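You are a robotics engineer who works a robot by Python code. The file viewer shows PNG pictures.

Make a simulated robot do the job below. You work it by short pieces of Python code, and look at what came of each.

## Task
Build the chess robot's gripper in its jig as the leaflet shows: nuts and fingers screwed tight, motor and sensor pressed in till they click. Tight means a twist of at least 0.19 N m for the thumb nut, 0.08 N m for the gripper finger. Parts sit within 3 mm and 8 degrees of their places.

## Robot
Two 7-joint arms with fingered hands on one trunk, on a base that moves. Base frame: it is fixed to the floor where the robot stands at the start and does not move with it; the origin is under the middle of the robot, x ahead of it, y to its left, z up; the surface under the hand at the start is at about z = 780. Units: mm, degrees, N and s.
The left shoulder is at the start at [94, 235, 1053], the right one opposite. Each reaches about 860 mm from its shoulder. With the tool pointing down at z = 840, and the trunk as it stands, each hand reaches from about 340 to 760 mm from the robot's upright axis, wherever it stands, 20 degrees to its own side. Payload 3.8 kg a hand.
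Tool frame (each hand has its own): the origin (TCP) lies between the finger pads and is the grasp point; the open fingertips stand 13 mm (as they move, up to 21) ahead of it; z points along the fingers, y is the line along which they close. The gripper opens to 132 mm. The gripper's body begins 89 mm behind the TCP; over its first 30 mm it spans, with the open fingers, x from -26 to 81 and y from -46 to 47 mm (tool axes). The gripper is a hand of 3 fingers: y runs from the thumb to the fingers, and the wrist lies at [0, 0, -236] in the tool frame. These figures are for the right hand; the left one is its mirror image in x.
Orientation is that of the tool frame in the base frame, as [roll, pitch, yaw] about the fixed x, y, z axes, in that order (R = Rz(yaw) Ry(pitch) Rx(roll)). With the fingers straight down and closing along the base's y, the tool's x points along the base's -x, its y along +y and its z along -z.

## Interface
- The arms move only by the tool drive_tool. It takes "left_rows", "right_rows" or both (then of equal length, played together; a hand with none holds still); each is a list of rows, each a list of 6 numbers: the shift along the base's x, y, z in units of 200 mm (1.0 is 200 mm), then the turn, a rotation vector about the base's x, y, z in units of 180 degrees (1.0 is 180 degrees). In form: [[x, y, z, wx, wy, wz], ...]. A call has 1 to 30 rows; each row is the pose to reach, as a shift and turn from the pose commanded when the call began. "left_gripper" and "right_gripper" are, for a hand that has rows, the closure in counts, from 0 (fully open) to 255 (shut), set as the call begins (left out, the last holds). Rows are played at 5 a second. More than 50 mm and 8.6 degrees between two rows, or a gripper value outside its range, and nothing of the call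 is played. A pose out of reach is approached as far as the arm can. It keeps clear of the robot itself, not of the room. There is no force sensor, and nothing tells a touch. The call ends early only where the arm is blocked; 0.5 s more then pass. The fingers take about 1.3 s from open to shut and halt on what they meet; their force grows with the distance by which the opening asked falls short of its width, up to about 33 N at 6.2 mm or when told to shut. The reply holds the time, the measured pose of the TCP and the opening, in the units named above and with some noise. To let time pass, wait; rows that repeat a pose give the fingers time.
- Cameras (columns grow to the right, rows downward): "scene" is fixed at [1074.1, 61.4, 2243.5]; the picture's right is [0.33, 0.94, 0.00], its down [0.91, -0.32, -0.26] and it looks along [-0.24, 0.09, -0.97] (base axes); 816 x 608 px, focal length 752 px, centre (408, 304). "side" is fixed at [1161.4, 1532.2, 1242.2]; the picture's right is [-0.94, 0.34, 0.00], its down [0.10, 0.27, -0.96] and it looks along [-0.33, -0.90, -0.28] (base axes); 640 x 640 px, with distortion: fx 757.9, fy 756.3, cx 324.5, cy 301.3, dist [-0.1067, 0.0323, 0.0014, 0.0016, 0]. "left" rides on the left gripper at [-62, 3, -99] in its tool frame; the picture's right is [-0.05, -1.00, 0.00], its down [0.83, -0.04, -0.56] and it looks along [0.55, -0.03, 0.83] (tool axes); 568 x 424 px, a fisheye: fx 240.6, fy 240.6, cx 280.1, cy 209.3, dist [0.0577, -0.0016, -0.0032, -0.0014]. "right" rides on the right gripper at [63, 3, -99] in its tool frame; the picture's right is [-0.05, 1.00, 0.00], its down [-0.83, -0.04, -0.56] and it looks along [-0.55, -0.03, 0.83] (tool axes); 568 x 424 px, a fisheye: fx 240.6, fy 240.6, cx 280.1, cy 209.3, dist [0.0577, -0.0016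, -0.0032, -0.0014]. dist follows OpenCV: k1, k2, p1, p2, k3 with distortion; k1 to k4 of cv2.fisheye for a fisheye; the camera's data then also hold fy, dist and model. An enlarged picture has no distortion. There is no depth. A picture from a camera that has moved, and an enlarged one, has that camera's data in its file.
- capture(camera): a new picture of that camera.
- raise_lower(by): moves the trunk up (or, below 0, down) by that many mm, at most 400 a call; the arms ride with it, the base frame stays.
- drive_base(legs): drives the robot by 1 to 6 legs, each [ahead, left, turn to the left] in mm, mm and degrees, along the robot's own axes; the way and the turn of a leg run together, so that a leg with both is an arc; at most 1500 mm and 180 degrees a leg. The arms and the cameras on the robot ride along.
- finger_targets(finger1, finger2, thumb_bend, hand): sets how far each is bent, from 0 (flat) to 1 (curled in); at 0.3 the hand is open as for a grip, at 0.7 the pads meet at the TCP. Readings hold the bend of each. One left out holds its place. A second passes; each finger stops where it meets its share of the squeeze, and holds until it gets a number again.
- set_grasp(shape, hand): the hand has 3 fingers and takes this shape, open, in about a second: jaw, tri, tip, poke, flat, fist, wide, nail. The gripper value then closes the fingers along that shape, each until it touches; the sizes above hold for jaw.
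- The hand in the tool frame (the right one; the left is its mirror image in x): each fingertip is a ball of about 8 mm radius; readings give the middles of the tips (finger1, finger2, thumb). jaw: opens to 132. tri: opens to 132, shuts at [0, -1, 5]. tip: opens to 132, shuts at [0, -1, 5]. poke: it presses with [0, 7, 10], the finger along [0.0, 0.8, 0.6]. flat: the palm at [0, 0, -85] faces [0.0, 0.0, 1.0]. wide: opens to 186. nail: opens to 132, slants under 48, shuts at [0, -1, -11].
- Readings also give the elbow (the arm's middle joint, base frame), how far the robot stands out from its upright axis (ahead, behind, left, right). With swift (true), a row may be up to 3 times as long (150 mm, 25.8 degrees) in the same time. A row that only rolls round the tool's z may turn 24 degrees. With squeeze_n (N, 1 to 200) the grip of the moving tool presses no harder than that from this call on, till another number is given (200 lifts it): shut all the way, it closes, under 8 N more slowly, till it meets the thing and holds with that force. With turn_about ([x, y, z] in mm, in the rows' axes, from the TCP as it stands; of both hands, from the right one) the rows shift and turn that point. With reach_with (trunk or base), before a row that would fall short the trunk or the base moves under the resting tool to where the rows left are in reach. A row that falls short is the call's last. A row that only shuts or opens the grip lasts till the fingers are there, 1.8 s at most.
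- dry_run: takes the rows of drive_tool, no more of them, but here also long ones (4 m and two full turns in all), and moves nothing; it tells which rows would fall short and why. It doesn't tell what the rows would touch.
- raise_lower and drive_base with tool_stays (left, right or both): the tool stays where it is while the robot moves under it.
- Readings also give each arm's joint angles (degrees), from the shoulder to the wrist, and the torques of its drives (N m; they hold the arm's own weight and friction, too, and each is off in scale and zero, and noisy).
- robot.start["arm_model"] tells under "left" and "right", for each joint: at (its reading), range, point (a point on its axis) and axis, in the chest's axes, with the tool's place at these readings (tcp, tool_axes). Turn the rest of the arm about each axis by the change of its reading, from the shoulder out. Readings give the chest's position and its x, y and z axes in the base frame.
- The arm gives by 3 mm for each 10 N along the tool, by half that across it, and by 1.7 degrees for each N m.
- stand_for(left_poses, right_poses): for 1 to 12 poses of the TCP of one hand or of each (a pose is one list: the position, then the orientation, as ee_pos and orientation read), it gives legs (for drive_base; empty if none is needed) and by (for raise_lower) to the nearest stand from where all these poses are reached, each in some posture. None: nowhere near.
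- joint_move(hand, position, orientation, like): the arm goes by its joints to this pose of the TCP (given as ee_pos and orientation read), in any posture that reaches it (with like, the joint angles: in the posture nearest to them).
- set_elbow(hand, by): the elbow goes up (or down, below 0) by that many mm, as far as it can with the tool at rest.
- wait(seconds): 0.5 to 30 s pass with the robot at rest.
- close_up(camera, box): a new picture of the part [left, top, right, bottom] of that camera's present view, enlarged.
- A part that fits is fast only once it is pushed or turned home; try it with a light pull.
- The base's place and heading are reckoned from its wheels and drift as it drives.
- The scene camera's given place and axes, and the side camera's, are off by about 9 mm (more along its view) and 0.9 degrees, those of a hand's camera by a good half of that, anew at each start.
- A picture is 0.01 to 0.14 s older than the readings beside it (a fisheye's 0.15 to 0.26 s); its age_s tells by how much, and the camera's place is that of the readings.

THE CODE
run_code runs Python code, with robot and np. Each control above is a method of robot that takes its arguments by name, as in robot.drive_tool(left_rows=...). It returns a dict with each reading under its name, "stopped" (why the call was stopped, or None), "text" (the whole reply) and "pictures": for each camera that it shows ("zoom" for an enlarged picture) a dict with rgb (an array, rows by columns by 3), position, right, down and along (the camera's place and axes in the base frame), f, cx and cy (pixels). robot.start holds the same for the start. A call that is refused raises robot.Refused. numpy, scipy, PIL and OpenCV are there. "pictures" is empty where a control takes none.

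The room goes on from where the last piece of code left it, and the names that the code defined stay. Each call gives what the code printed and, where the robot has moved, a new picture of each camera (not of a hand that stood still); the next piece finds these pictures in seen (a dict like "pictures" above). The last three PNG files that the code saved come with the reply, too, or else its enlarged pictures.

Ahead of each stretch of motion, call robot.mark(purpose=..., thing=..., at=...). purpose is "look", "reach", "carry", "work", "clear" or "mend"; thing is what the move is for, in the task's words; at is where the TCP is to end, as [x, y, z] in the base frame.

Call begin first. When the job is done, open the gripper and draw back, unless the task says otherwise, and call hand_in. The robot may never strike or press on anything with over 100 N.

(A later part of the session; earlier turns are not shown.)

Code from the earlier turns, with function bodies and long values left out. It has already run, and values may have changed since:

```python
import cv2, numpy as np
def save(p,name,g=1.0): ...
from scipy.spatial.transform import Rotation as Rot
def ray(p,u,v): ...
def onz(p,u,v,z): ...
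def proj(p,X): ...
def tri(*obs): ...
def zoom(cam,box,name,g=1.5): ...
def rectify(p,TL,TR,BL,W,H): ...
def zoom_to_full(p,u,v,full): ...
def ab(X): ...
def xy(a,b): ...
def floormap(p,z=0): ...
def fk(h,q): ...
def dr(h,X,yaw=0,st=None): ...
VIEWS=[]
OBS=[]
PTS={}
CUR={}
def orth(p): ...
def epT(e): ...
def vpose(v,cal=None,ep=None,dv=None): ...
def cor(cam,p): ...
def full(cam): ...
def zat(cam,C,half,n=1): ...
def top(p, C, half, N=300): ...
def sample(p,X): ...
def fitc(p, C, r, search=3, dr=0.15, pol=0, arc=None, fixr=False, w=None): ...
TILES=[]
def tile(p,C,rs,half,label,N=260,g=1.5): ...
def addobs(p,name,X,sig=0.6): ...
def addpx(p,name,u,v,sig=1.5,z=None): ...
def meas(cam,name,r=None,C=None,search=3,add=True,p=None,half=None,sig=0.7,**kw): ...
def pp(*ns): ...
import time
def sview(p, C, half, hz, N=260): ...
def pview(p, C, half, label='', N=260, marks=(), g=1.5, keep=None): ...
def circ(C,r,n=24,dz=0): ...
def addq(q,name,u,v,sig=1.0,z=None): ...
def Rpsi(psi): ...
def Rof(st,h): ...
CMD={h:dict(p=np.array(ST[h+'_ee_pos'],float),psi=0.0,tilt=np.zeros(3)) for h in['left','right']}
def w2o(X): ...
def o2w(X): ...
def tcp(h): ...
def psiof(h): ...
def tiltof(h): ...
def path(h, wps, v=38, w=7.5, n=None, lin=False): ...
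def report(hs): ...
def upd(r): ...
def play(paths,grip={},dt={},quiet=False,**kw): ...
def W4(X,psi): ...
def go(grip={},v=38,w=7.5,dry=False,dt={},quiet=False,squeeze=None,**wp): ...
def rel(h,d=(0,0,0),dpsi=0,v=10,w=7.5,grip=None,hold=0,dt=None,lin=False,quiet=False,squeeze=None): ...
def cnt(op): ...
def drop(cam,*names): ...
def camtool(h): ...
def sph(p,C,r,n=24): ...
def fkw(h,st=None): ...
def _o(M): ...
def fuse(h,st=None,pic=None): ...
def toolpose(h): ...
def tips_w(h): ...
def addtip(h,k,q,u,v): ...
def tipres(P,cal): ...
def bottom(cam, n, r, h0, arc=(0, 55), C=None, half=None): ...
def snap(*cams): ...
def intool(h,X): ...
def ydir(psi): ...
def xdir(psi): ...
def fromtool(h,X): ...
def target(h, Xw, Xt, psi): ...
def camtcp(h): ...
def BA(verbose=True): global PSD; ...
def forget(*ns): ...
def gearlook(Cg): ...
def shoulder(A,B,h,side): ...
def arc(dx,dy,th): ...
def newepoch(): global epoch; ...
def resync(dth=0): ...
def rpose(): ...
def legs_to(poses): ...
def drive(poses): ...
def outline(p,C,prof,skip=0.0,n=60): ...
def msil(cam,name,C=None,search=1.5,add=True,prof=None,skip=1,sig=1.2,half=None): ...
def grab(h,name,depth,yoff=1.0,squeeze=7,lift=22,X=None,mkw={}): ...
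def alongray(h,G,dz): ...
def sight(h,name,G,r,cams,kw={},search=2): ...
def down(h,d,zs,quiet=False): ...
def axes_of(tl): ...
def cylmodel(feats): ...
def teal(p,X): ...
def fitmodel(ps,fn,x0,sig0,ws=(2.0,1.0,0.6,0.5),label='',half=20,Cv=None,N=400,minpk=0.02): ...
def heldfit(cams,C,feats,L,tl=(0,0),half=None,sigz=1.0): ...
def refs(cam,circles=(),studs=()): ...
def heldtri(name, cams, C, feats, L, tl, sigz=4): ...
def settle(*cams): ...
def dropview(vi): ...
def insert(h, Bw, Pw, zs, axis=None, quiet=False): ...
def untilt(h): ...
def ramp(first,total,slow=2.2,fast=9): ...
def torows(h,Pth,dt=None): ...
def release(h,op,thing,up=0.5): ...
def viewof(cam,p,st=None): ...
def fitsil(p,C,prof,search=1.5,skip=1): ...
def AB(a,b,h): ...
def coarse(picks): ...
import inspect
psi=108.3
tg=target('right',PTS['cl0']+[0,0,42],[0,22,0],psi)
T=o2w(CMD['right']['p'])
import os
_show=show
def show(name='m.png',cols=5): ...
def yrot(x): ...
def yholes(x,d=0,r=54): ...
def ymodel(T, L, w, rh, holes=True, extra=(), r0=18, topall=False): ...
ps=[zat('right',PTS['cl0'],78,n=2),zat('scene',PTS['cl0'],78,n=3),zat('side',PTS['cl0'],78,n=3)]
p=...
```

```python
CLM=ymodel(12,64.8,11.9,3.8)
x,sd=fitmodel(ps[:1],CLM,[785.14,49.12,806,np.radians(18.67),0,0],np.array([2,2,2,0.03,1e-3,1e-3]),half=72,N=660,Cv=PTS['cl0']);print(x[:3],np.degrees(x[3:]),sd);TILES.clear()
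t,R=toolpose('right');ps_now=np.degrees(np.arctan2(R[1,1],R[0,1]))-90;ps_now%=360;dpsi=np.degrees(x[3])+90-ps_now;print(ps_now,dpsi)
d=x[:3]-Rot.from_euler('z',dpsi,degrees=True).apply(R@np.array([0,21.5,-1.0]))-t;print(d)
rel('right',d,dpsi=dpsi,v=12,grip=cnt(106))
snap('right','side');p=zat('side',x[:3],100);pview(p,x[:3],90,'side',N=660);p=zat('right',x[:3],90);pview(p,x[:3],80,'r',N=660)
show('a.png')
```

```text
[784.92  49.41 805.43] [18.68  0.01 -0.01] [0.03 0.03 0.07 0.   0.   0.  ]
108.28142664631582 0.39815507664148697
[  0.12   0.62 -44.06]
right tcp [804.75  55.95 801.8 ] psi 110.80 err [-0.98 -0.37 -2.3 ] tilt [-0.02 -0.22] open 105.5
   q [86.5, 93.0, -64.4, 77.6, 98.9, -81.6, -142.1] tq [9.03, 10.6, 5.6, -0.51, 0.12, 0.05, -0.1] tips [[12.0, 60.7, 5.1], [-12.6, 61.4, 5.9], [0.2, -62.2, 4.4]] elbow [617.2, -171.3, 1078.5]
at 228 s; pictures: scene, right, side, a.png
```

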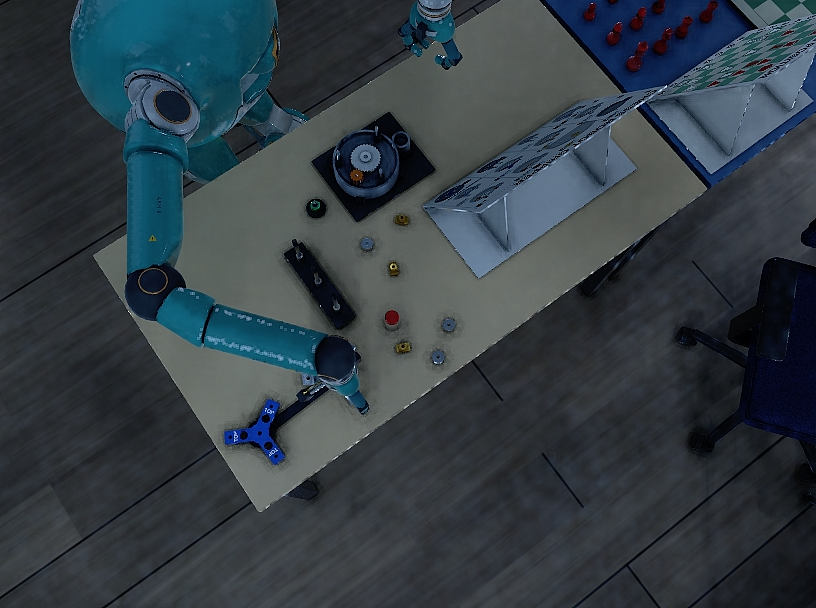

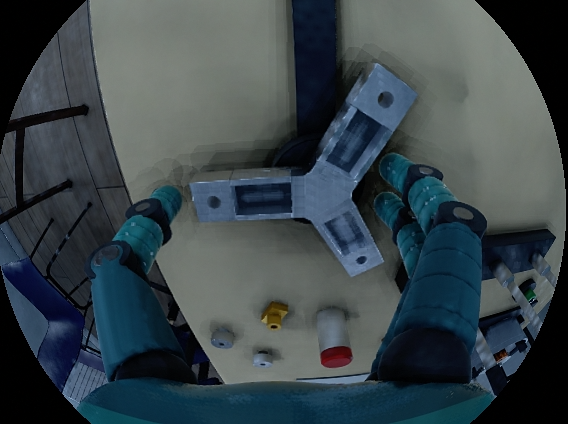

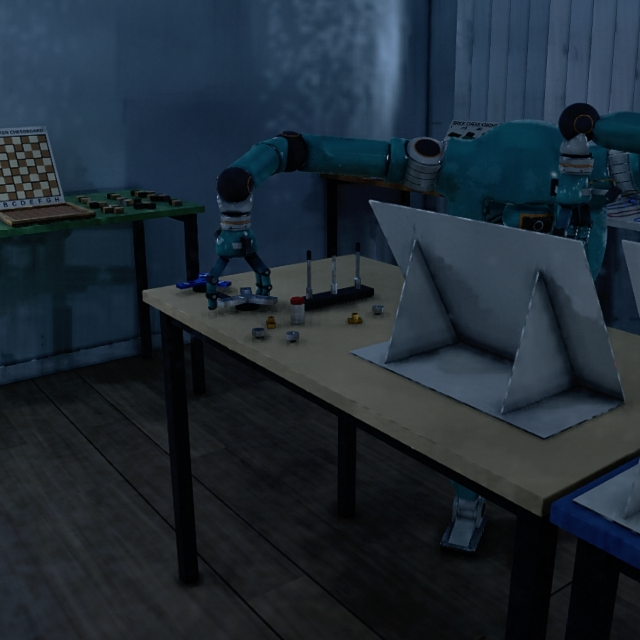

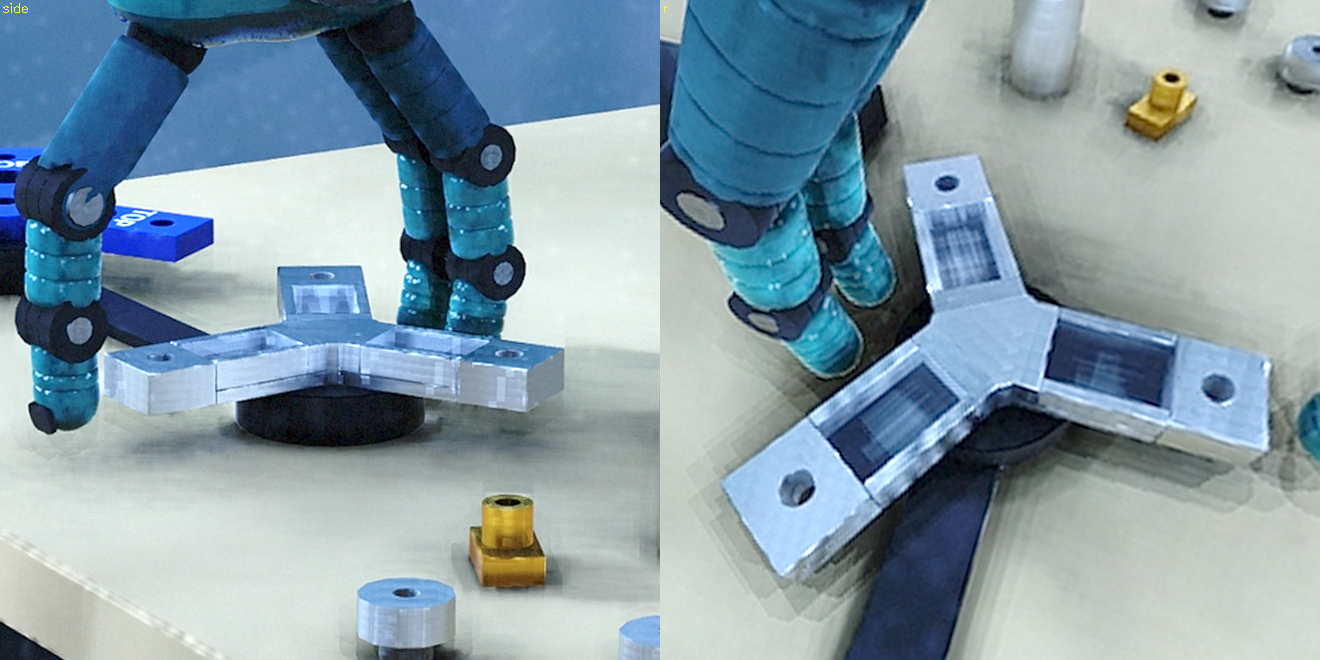

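```python
rel('right',[0,0,0],grip=255,squeeze=12,hold=1)
time.sleep(0.2);snap('right')
def yfit(cams,x0,M,sig=(2,2,2,0.04,0.02,0.02),N=660):
    ps=[zat(c,np.array(x0[:3])-[0,0,4],76,n=2) for c in cams]
    x,sd=fitmodel(ps,M,x0,np.array(sig),half=72,N=N,Cv=np.array(x0[:3]));print(cams,x[:3],np.degrees(x[3:6]),'sd',sd[:3],np.degrees(sd[3:6]));return x
def y2tool(h,x):
    t,R=toolpose(h);return R.T@(x[:3]-t),R.T@yrot(x)
def tool2y(h,G):
    t,R=toolpose(h);Rw=R@G[1];n=Rw[:,2];R0=Rot.from_rotvec([-n[1],n[0],0]).as_matrix().T@Rw;return np.array([*(t+R@G[0]),np.arctan2(R0[1,0],R0[0,0]),n[0],n[1]])
x1=yfit(['right'],x,CLM);GY=y2tool('right',x1);print(GY[0])
robot.mark(purpose='carry',thing='clear guide plate',at=[409,250,856])
c=CMD['right']['p'].copy();play({'right':np.array([[*(c+[0,0,25*z]),CMD['right']['psi']] for z in [0.1,0.35,0.7,0.95,1]])})
time.sleep(0.3);snap('right','side');x2=yfit(['right'],tool2y('right',GY),CLM);GY=y2tool('right',x2);print(GY[0])
p=zat('side',x2[:3],100);pview(p,x2[:3],90,'side',N=660)
show('a.png')
```

```text
right tcp [804.75  55.95 802.2 ] psi 110.70 err [-0.98 -0.37 -1.9 ] tilt [-0.02 -0.22] open 82.0
   q [86.5, 93.0, -64.4, 77.6, 99.0, -81.6, -142.1] tq [9.72, 10.59, 5.34, -0.16, 0.0, -0.01, -0.09] tips [[12.0, 49.3, 5.9], [-11.4, 47.6, 4.9], [0.1, -49.6, 4.5]] elbow [615.0, -174.3, 1081.2]
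['right'] [785.08  49.52 805.76] [18.48 -0.18 -0.27] sd [0.05 0.05 0.07] [0.06 0.12 0.15]
[-0.06 21.21 -2.06]
right tcp [806.74  55.58 830.1 ] psi 110.80 err [ 1.02 -0.67  1.  ] tilt [-0.02 -0.22] open 80.8
   q [88.5, 93.9, -62.9, 77.4, 99.0, -85.1, -142.3] tq [11.07, 9.84, 6.15, -1.09, 0.03, -0.14, -0.11] tips [[11.1, 48.0, 4.9], [-12.4, 48.0, 5.8], [0.2, -50.1, 4.0]] elbow [614.4, -171.2, 1086.1]
['right'] [786.64  49.43 830.87] [18.39 -0.27 -0.33] sd [0.05 0.06 0.08] [0.07 0.14 0.16]
[-0.08 20.64 -1.68]
at 231 s; pictures: scene, right, side, a.png
```

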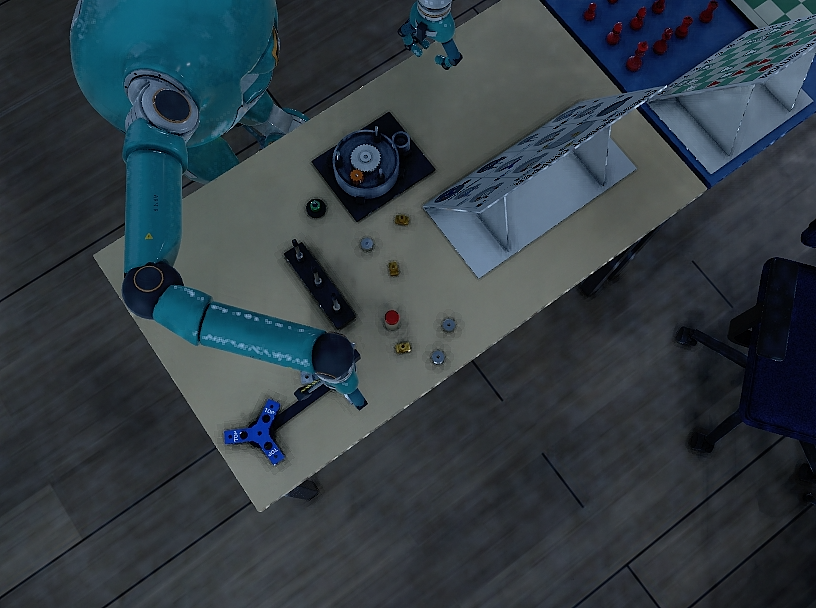

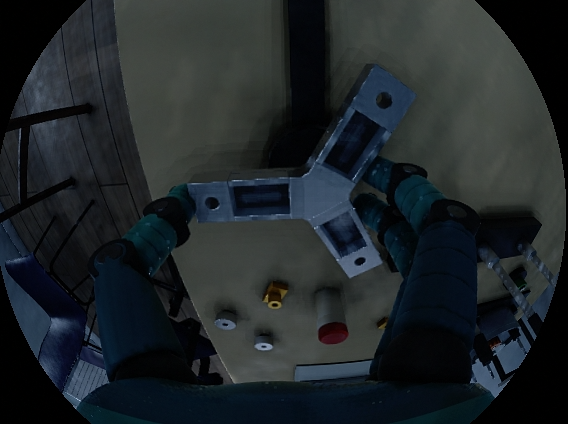

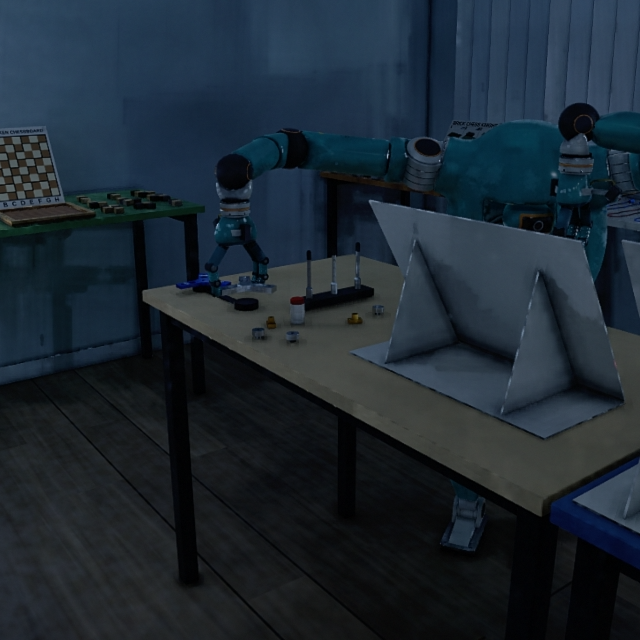

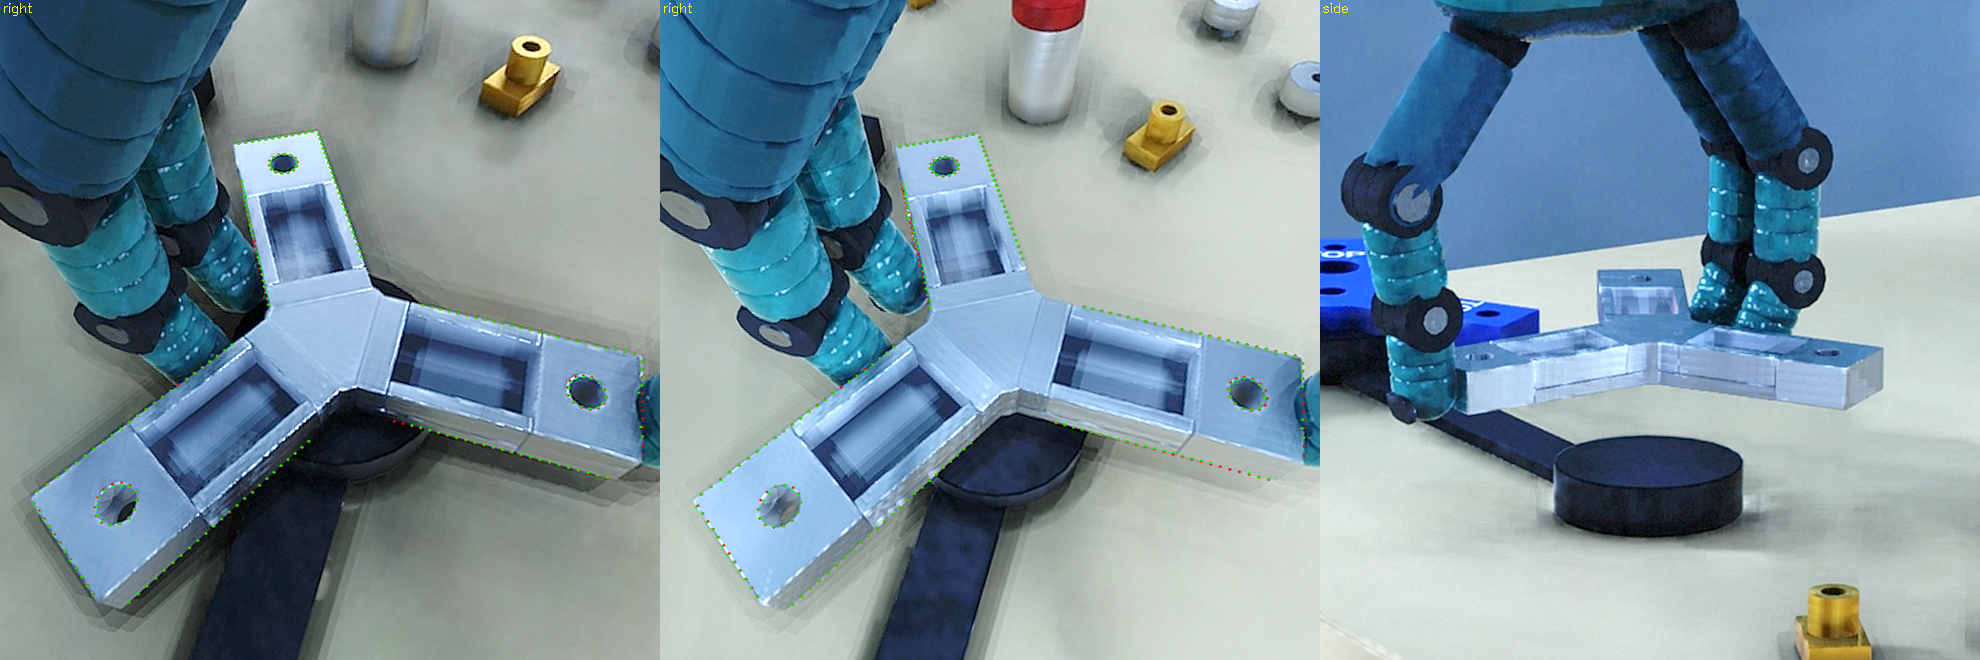

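```python
def jig():
    S=np.array([PTS[n] for n in ['stC','stB','stA']]);c=S.mean(0);d=S-c
    return c,np.degrees(np.mean([(np.arctan2(v[1],v[0])-k*2*np.pi/3+np.pi)%(2*np.pi)-np.pi for k,v in enumerate(d)])),np.linalg.norm(d[:,:2],axis=1)
JC,JA,jr=jig();print(JC,JA,jr)
psi=JA+90+0.3
tg=target('right',JC+[0,0,18.5],GY[0],psi);print(tg)
T=o2w(CMD['right']['p'])
go(right=[[T[0]-8,T[1]+4,890,108.5],[T[0]-60,T[1]+35,938,108],[tg[0]+90,tg[1]-45,940,107],[tg[0]+6,tg[1]-3,918,psi],tg],v=36)
settle('left','right','scene')
refs('right',['sensor'],[])
refs('left',['cup'],['stB'])
x3=yfit(['right'],tool2y('right',GY),CLM);x3l=yfit(['left'],x3,CLM)
show('a.png',3)
```

```text
[388.33 243.81 876.02] 16.392866677025207 [54.  54.  54.1]
[np.float64(408.12244452009236), np.float64(249.66529208188098), np.float64(892.8480544014424), np.float64(106.69286667702521)]
right tcp [406.96 248.9  892.4 ] psi 108.70 err [-1.14 -0.81 -0.45] tilt [-0.03  0.09] open 80.7
   q [113.1, 59.1, -63.7, 120.6, 99.5, -96.5, -58.7] tq [13.72, 4.47, 6.15, -0.24, 0.05, 0.06, -0.21] tips [[11.1, 48.0, 4.9], [-12.0, 47.3, 6.3], [0.2, -50.1, 4.0]] elbow [594.6, 29.8, 1089.5]
['right'] [387.87 243.28 894.2 ] [16.43 -0.2  -0.63] sd [0.05 0.05 0.06] [0.06 0.13 0.15]
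['left'] [387.68 241.66 893.12] [16.55 -0.11 -0.66] sd [0.21 0.3  0.21] [0.09 0.08 0.06]
at 235 s; pictures: scene, right, side, a.png
```

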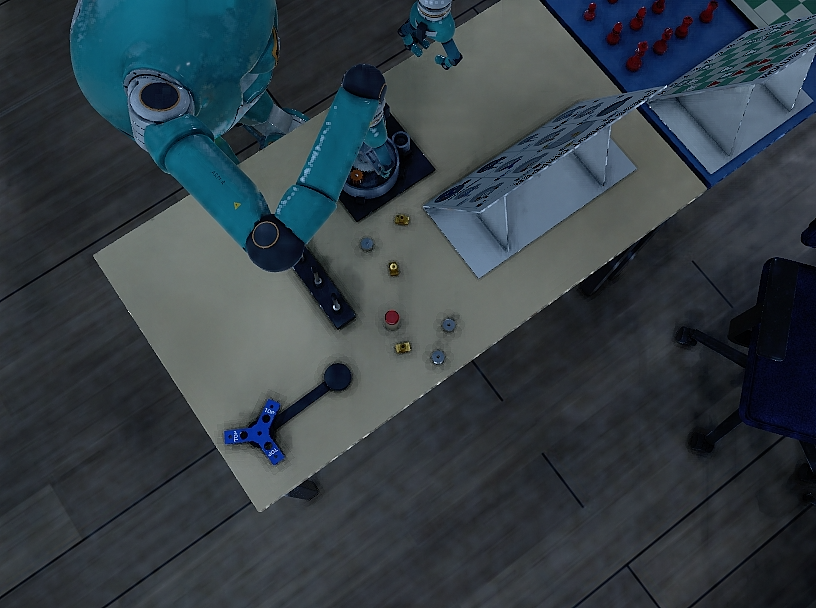

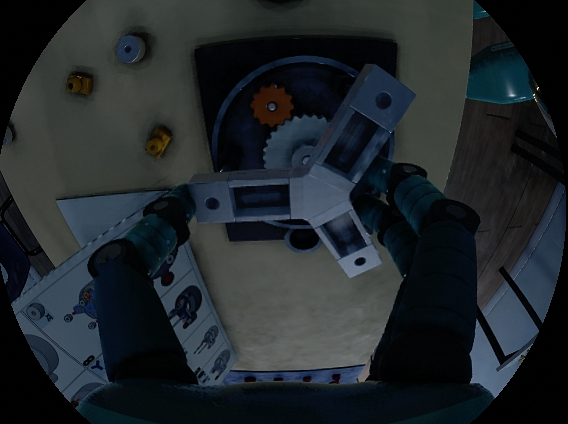

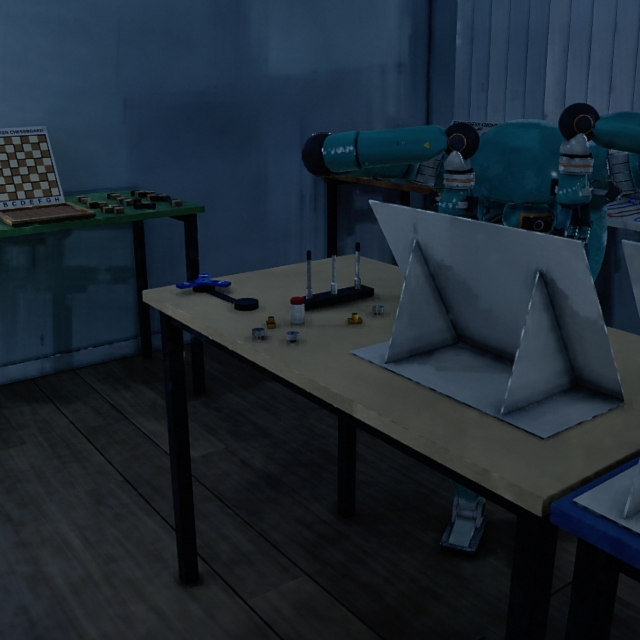

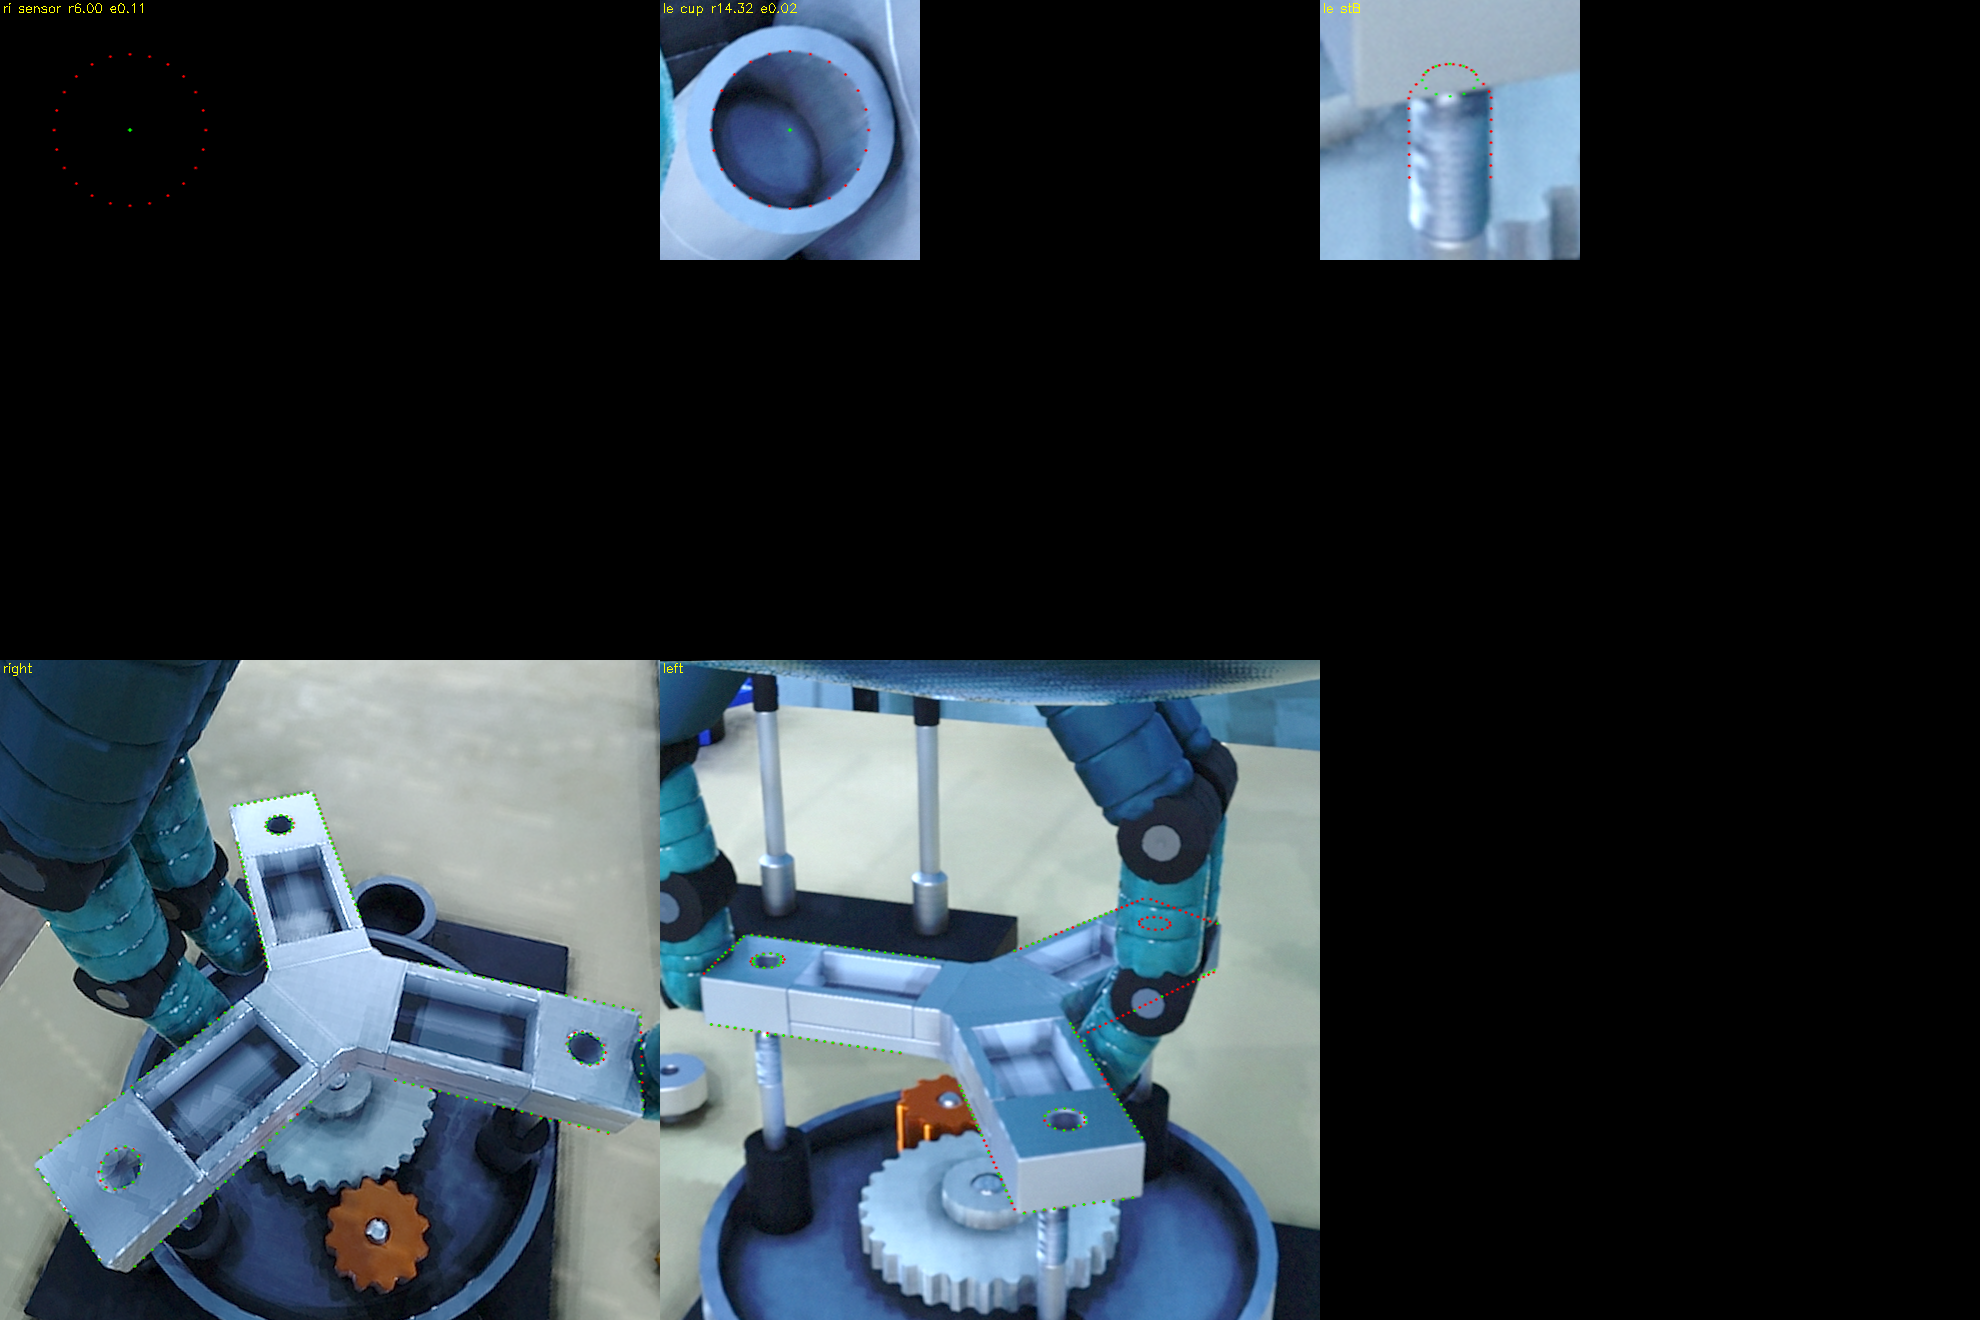

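```python
drop('right','sensor');drop('left','stB')
refs('right',['pinseat','nutC','slA','slB'],[])
meas('right','cup',search=2,arc=(180,100));meas('right','rim',search=2,r=64.0,add=False)
meas('left','rim',search=2,r=64.0,add=False);meas('left','gearhub',search=2,add=False);meas('left','nutC',search=2,add=False)
show('a.png',5)
print([ (o['name']) for o in OBS if o['vi']==viewof('left',CUR['left'])],viewof('left',CUR['left']),VIEWS[viewof('left',CUR['left'])]['dv'])
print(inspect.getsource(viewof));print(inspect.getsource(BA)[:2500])
```

```text
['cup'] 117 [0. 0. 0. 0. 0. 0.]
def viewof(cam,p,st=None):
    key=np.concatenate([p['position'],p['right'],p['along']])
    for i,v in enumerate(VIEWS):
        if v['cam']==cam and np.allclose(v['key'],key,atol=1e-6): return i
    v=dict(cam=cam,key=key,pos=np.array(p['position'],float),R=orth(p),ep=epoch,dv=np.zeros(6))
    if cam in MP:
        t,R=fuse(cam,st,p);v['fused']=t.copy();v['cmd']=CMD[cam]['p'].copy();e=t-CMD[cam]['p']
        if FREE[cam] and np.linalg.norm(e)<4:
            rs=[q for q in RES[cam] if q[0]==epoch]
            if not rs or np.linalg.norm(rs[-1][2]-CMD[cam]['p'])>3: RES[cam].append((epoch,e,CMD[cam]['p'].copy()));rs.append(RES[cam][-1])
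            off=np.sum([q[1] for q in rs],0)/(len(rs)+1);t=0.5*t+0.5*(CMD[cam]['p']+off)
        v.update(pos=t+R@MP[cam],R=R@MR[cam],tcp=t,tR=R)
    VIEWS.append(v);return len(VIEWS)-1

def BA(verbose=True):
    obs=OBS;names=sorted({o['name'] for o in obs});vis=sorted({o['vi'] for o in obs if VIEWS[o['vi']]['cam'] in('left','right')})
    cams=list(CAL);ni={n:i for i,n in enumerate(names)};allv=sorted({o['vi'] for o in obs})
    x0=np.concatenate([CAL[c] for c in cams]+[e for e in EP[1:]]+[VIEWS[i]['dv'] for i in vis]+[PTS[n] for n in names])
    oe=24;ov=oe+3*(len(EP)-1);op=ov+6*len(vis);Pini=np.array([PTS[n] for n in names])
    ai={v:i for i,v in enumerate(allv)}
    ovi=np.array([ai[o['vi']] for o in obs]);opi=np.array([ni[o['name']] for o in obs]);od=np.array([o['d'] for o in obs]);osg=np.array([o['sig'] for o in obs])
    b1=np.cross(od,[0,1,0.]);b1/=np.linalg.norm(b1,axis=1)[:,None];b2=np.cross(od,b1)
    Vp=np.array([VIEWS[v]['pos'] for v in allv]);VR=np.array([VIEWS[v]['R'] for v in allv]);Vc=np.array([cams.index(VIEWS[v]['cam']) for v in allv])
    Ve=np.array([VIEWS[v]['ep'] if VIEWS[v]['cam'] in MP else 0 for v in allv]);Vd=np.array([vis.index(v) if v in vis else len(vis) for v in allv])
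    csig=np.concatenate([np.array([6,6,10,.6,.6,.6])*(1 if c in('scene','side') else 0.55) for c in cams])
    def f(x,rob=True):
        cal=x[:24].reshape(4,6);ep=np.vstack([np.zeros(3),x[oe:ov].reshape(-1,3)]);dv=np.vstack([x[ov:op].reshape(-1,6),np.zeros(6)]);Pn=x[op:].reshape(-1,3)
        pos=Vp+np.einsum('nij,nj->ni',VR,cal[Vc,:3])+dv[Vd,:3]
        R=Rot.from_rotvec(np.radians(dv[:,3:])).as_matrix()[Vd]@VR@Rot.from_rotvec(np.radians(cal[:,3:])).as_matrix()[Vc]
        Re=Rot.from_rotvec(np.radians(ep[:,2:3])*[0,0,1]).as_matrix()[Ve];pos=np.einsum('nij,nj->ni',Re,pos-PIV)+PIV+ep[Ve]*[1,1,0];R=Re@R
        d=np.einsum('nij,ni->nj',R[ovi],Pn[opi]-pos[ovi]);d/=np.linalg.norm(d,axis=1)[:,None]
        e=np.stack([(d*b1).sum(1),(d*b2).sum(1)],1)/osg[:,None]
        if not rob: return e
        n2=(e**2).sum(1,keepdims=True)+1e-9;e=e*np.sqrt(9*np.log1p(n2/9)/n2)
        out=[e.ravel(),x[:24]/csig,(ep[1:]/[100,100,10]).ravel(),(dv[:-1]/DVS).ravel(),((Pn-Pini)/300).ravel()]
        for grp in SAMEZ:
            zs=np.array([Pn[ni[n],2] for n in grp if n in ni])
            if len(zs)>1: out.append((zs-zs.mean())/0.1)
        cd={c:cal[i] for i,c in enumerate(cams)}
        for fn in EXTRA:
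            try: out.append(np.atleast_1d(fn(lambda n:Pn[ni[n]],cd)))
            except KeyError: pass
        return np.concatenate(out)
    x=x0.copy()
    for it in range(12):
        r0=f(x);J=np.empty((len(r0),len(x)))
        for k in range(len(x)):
at 235 s; pictures: a.png
```

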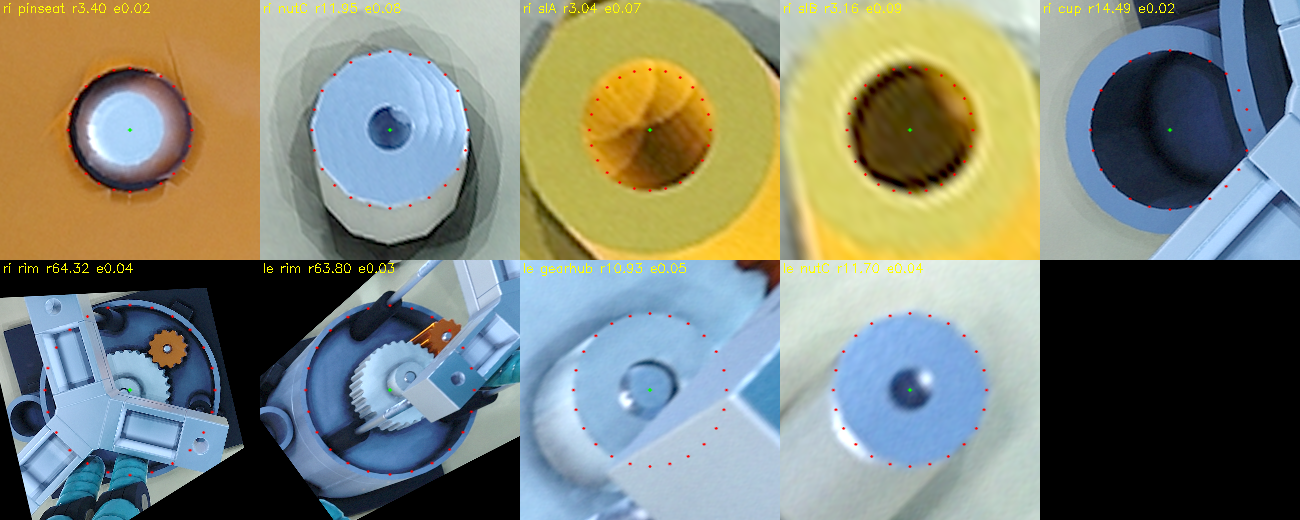

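```python
meas('left','gearhub',search=2);meas('left','nutC',search=2);meas('left','pinseat',search=1.5,sig=1.5)
BA(False)
def ytri(x0,M,T,hl=(0,1)):
    xr=yfit(['right'],x0,M);xl=yfit(['left'],xr,M,sig=(2,2,2,0.03,0.01,0.01))
    pr=cor('right',CUR['right']);pl=cor('left',CUR['left']);Hr=yholes(xr);Hl=yholes(xl)
    for k in range(3):
        PTS[f'h{k}']=Hr[k].copy();addobs(pr,f'h{k}',Hr[k],1.0)
        if k in hl: addobs(pl,f'h{k}',Hl[k],1.0)
    BA(False);forget('h0','h1','h2')
    x=yfit(['right','left'],tool2y('right',y2tool('right',xr)),M);S=np.array([PTS[n] for n in ['stC','stB','stA']])
    print('tri',np.array([PTS[f'h{k}'] for k in range(3)])[:2]-S[:2]);print('bottom - stud',yholes(x,T)-S);return x
TILES.clear();x4=ytri(x3,CLM,12);TILES[:]=TILES[2:]
show('a.png',3)
```

```text
['right'] [387.42 242.48 893.82] [16.46 -0.21 -0.65] sd [0.05 0.05 0.06] [0.06 0.13 0.15]
['left'] [388.12 241.47 892.58] [16.59 -0.16 -0.63] sd [0.22 0.3  0.22] [0.1  0.09 0.06]
['right', 'left'] [387.31 242.72 893.44] [16.48  0.01 -0.67] sd [0.02 0.02 0.02] [0.02 0.03 0.04]
tri [[-0.88 -1.06 17.61]
 [-1.14 -1.21 17.76]]
bottom - stud [[-1.03 -0.93  5.5 ]
 [-1.11 -1.06  5.79]
 [-0.91 -0.87  4.78]]
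at 235 s; pictures: a.png
```

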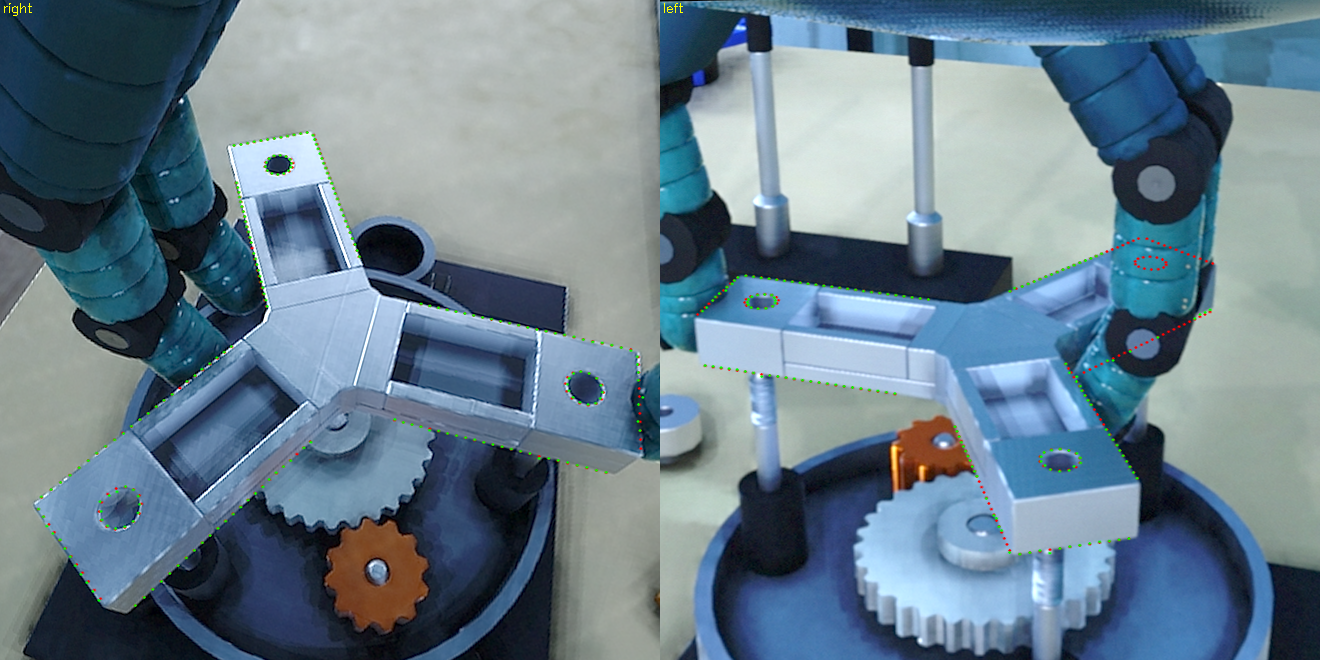

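```python
JC,JA,jr=jig();GY=y2tool('right',x4);Bw=yholes(x4,12).mean(0)
insert('right',Bw,JC,[0.4,1.2,3,5,7,9,11.5,15,19,22],axis=yrot(x4)[:,2])
settle('left','right')
x5=yfit(['right'],tool2y('right',GY),CLM);print(y2tool('right',x5)[0],GY[0])
x5l=yfit(['left'],x5,CLM)
show('a.png',3)
```

```text
right tcp [407.96 250.86 872.1 ] psi 108.70 err [-1.11  0.17  1.25] tilt [ 0.26 -0.76] open 80.3
   q [111.2, 58.2, -65.1, 120.1, 97.2, -95.8, -59.2] tq [14.56, 4.03, 5.99, -0.39, -0.09, 0.01, -0.12] tips [[11.1, 48.0, 4.9], [-12.0, 47.3, 6.3], [0.2, -50.1, 4.0]] elbow [595.7, 33.4, 1080.1]
['right'] [388.67 244.68 873.11] [16.59 -0.3   0.55] sd [0.05 0.04 0.06] [0.06 0.12 0.14]
[-0.1  20.62 -1.71] [-0.38 20.56 -1.35]
['left'] [389.53 242.93 871.84] [16.77 -0.48  0.51] sd [0.17 0.25 0.2 ] [0.07 0.08 0.06]
at 238 s; pictures: scene, right, side, a.png
```

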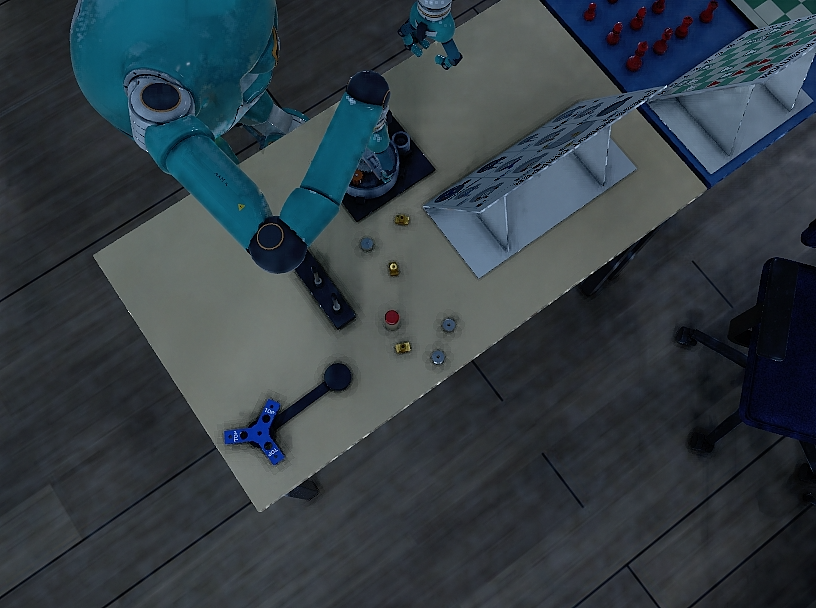

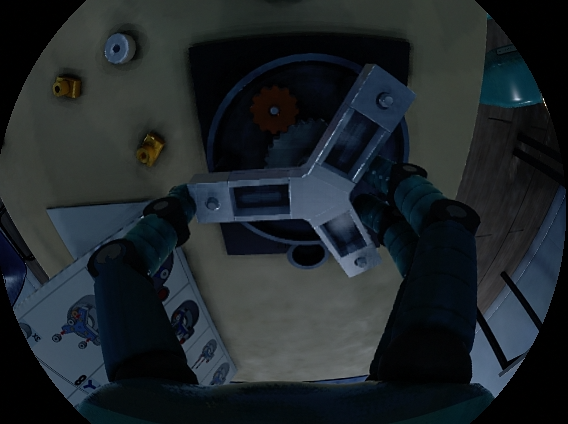

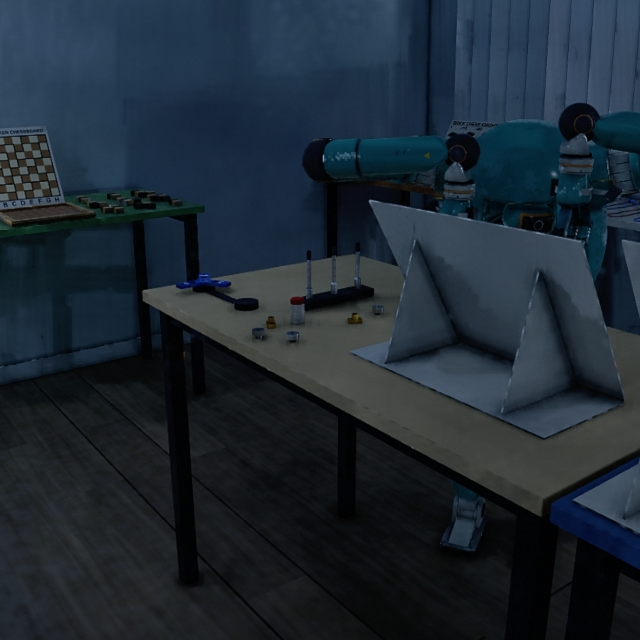

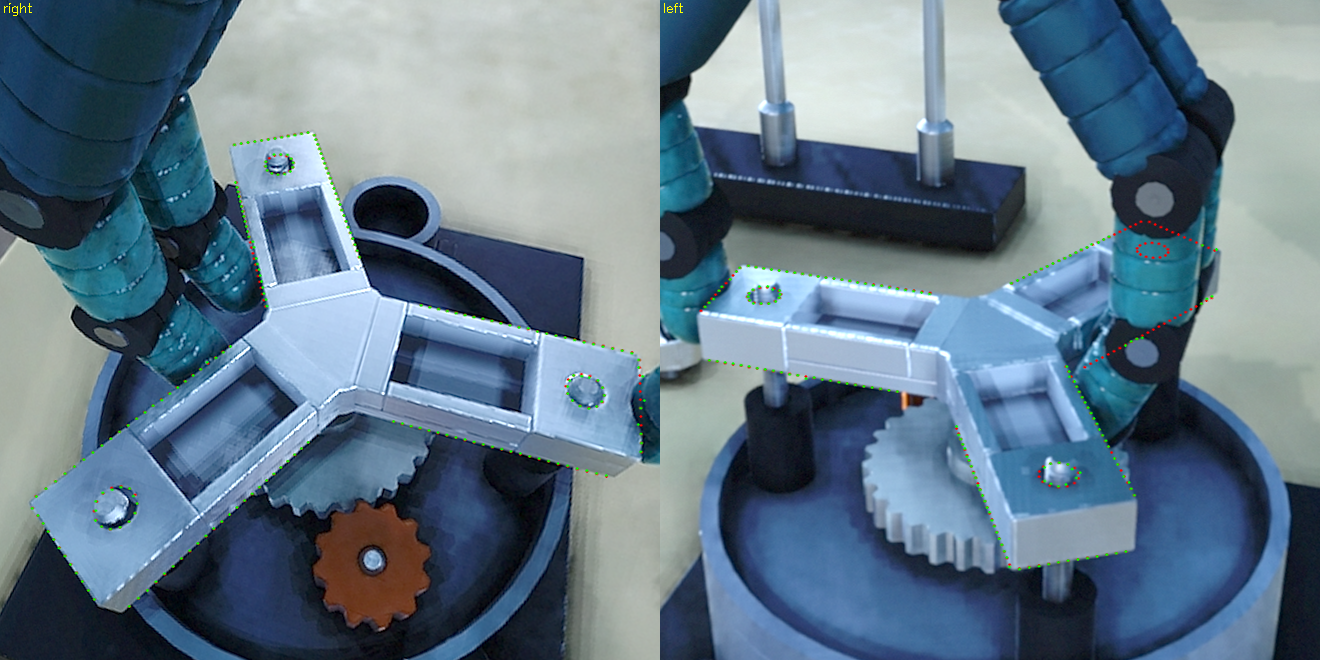

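```python
down('right',[0,0],[3,7.5,11.5,13.5,14.6])
T=release('right',100,'clear guide plate')
settle('left','right','scene','side')
x6=yfit(['left'],np.array([*JC[:2],856.3,np.radians(JA),0,0]),CLM)
x6r=yfit(['right'],np.array([*JC[:2],856.3,np.radians(JA),0,0]),CLM)
show('a.png',3)
def topimg(p,C,half,N=500,g=1.4,marks=(),label=''):
    im=np.clip(top(p,C,half,N),0,255);im=np.ascontiguousarray(((im/max(np.percentile(im,99.5),30)).clip(0,1)**(1/g)*255).astype(np.uint8))
    for k,m in enumerate(marks):
        for X in np.atleast_2d(m):
            u=(half-(X[1]-C[1]))/(2*half)*(N-1);v=(half-(X[0]-C[0]))/(2*half)*(N-1);cv2.circle(im,(int(u*16),int(v*16)),14,[(255,0,0),(0,255,0),(255,0,255),(255,255,0)][k%4],-1,cv2.LINE_AA,4)
    cv2.putText(im,label,(2,12),0,0.42,(255,255,0),1);TILES.append(im)
for n in ['slA','slB','slC']:
    C=np.array([*PTS[n][:2],787]);topimg(zat('scene',C,20,n=4),C,20,400,label=n)
topimg(zat('scene',PTS['bl0'],72,n=4),PTS['bl0'],70,700,marks=[circ(PTS['bl0'],28,72)])
show('b.png',2)
```

```text
right tcp [408.24 250.35 855.8 ] psi 108.70 err [-0.81 -0.33 -0.45] tilt [ 0.26 -0.76] open 80.3
   q [109.6, 57.9, -66.0, 120.5, 95.2, -94.7, -59.2] tq [14.32, 4.11, 5.94, -0.17, -0.05, -0.03, -0.03] tips [[11.1, 48.0, 4.9], [-12.0, 47.3, 6.3], [0.2, -50.1, 4.0]] elbow [597.8, 32.3, 1071.2]
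['left'] [388.8  243.88 856.24] [16.56  0.01 -0.08] sd [0.19 0.26 0.24] [0.08 0.1  0.06]
['right'] [388.89 244.32 856.14] [16.75  0.27  0.29] sd [0.05 0.05 0.06] [0.06 0.13 0.16]
at 241 s; pictures: scene, right, side, a.png, b.png
```

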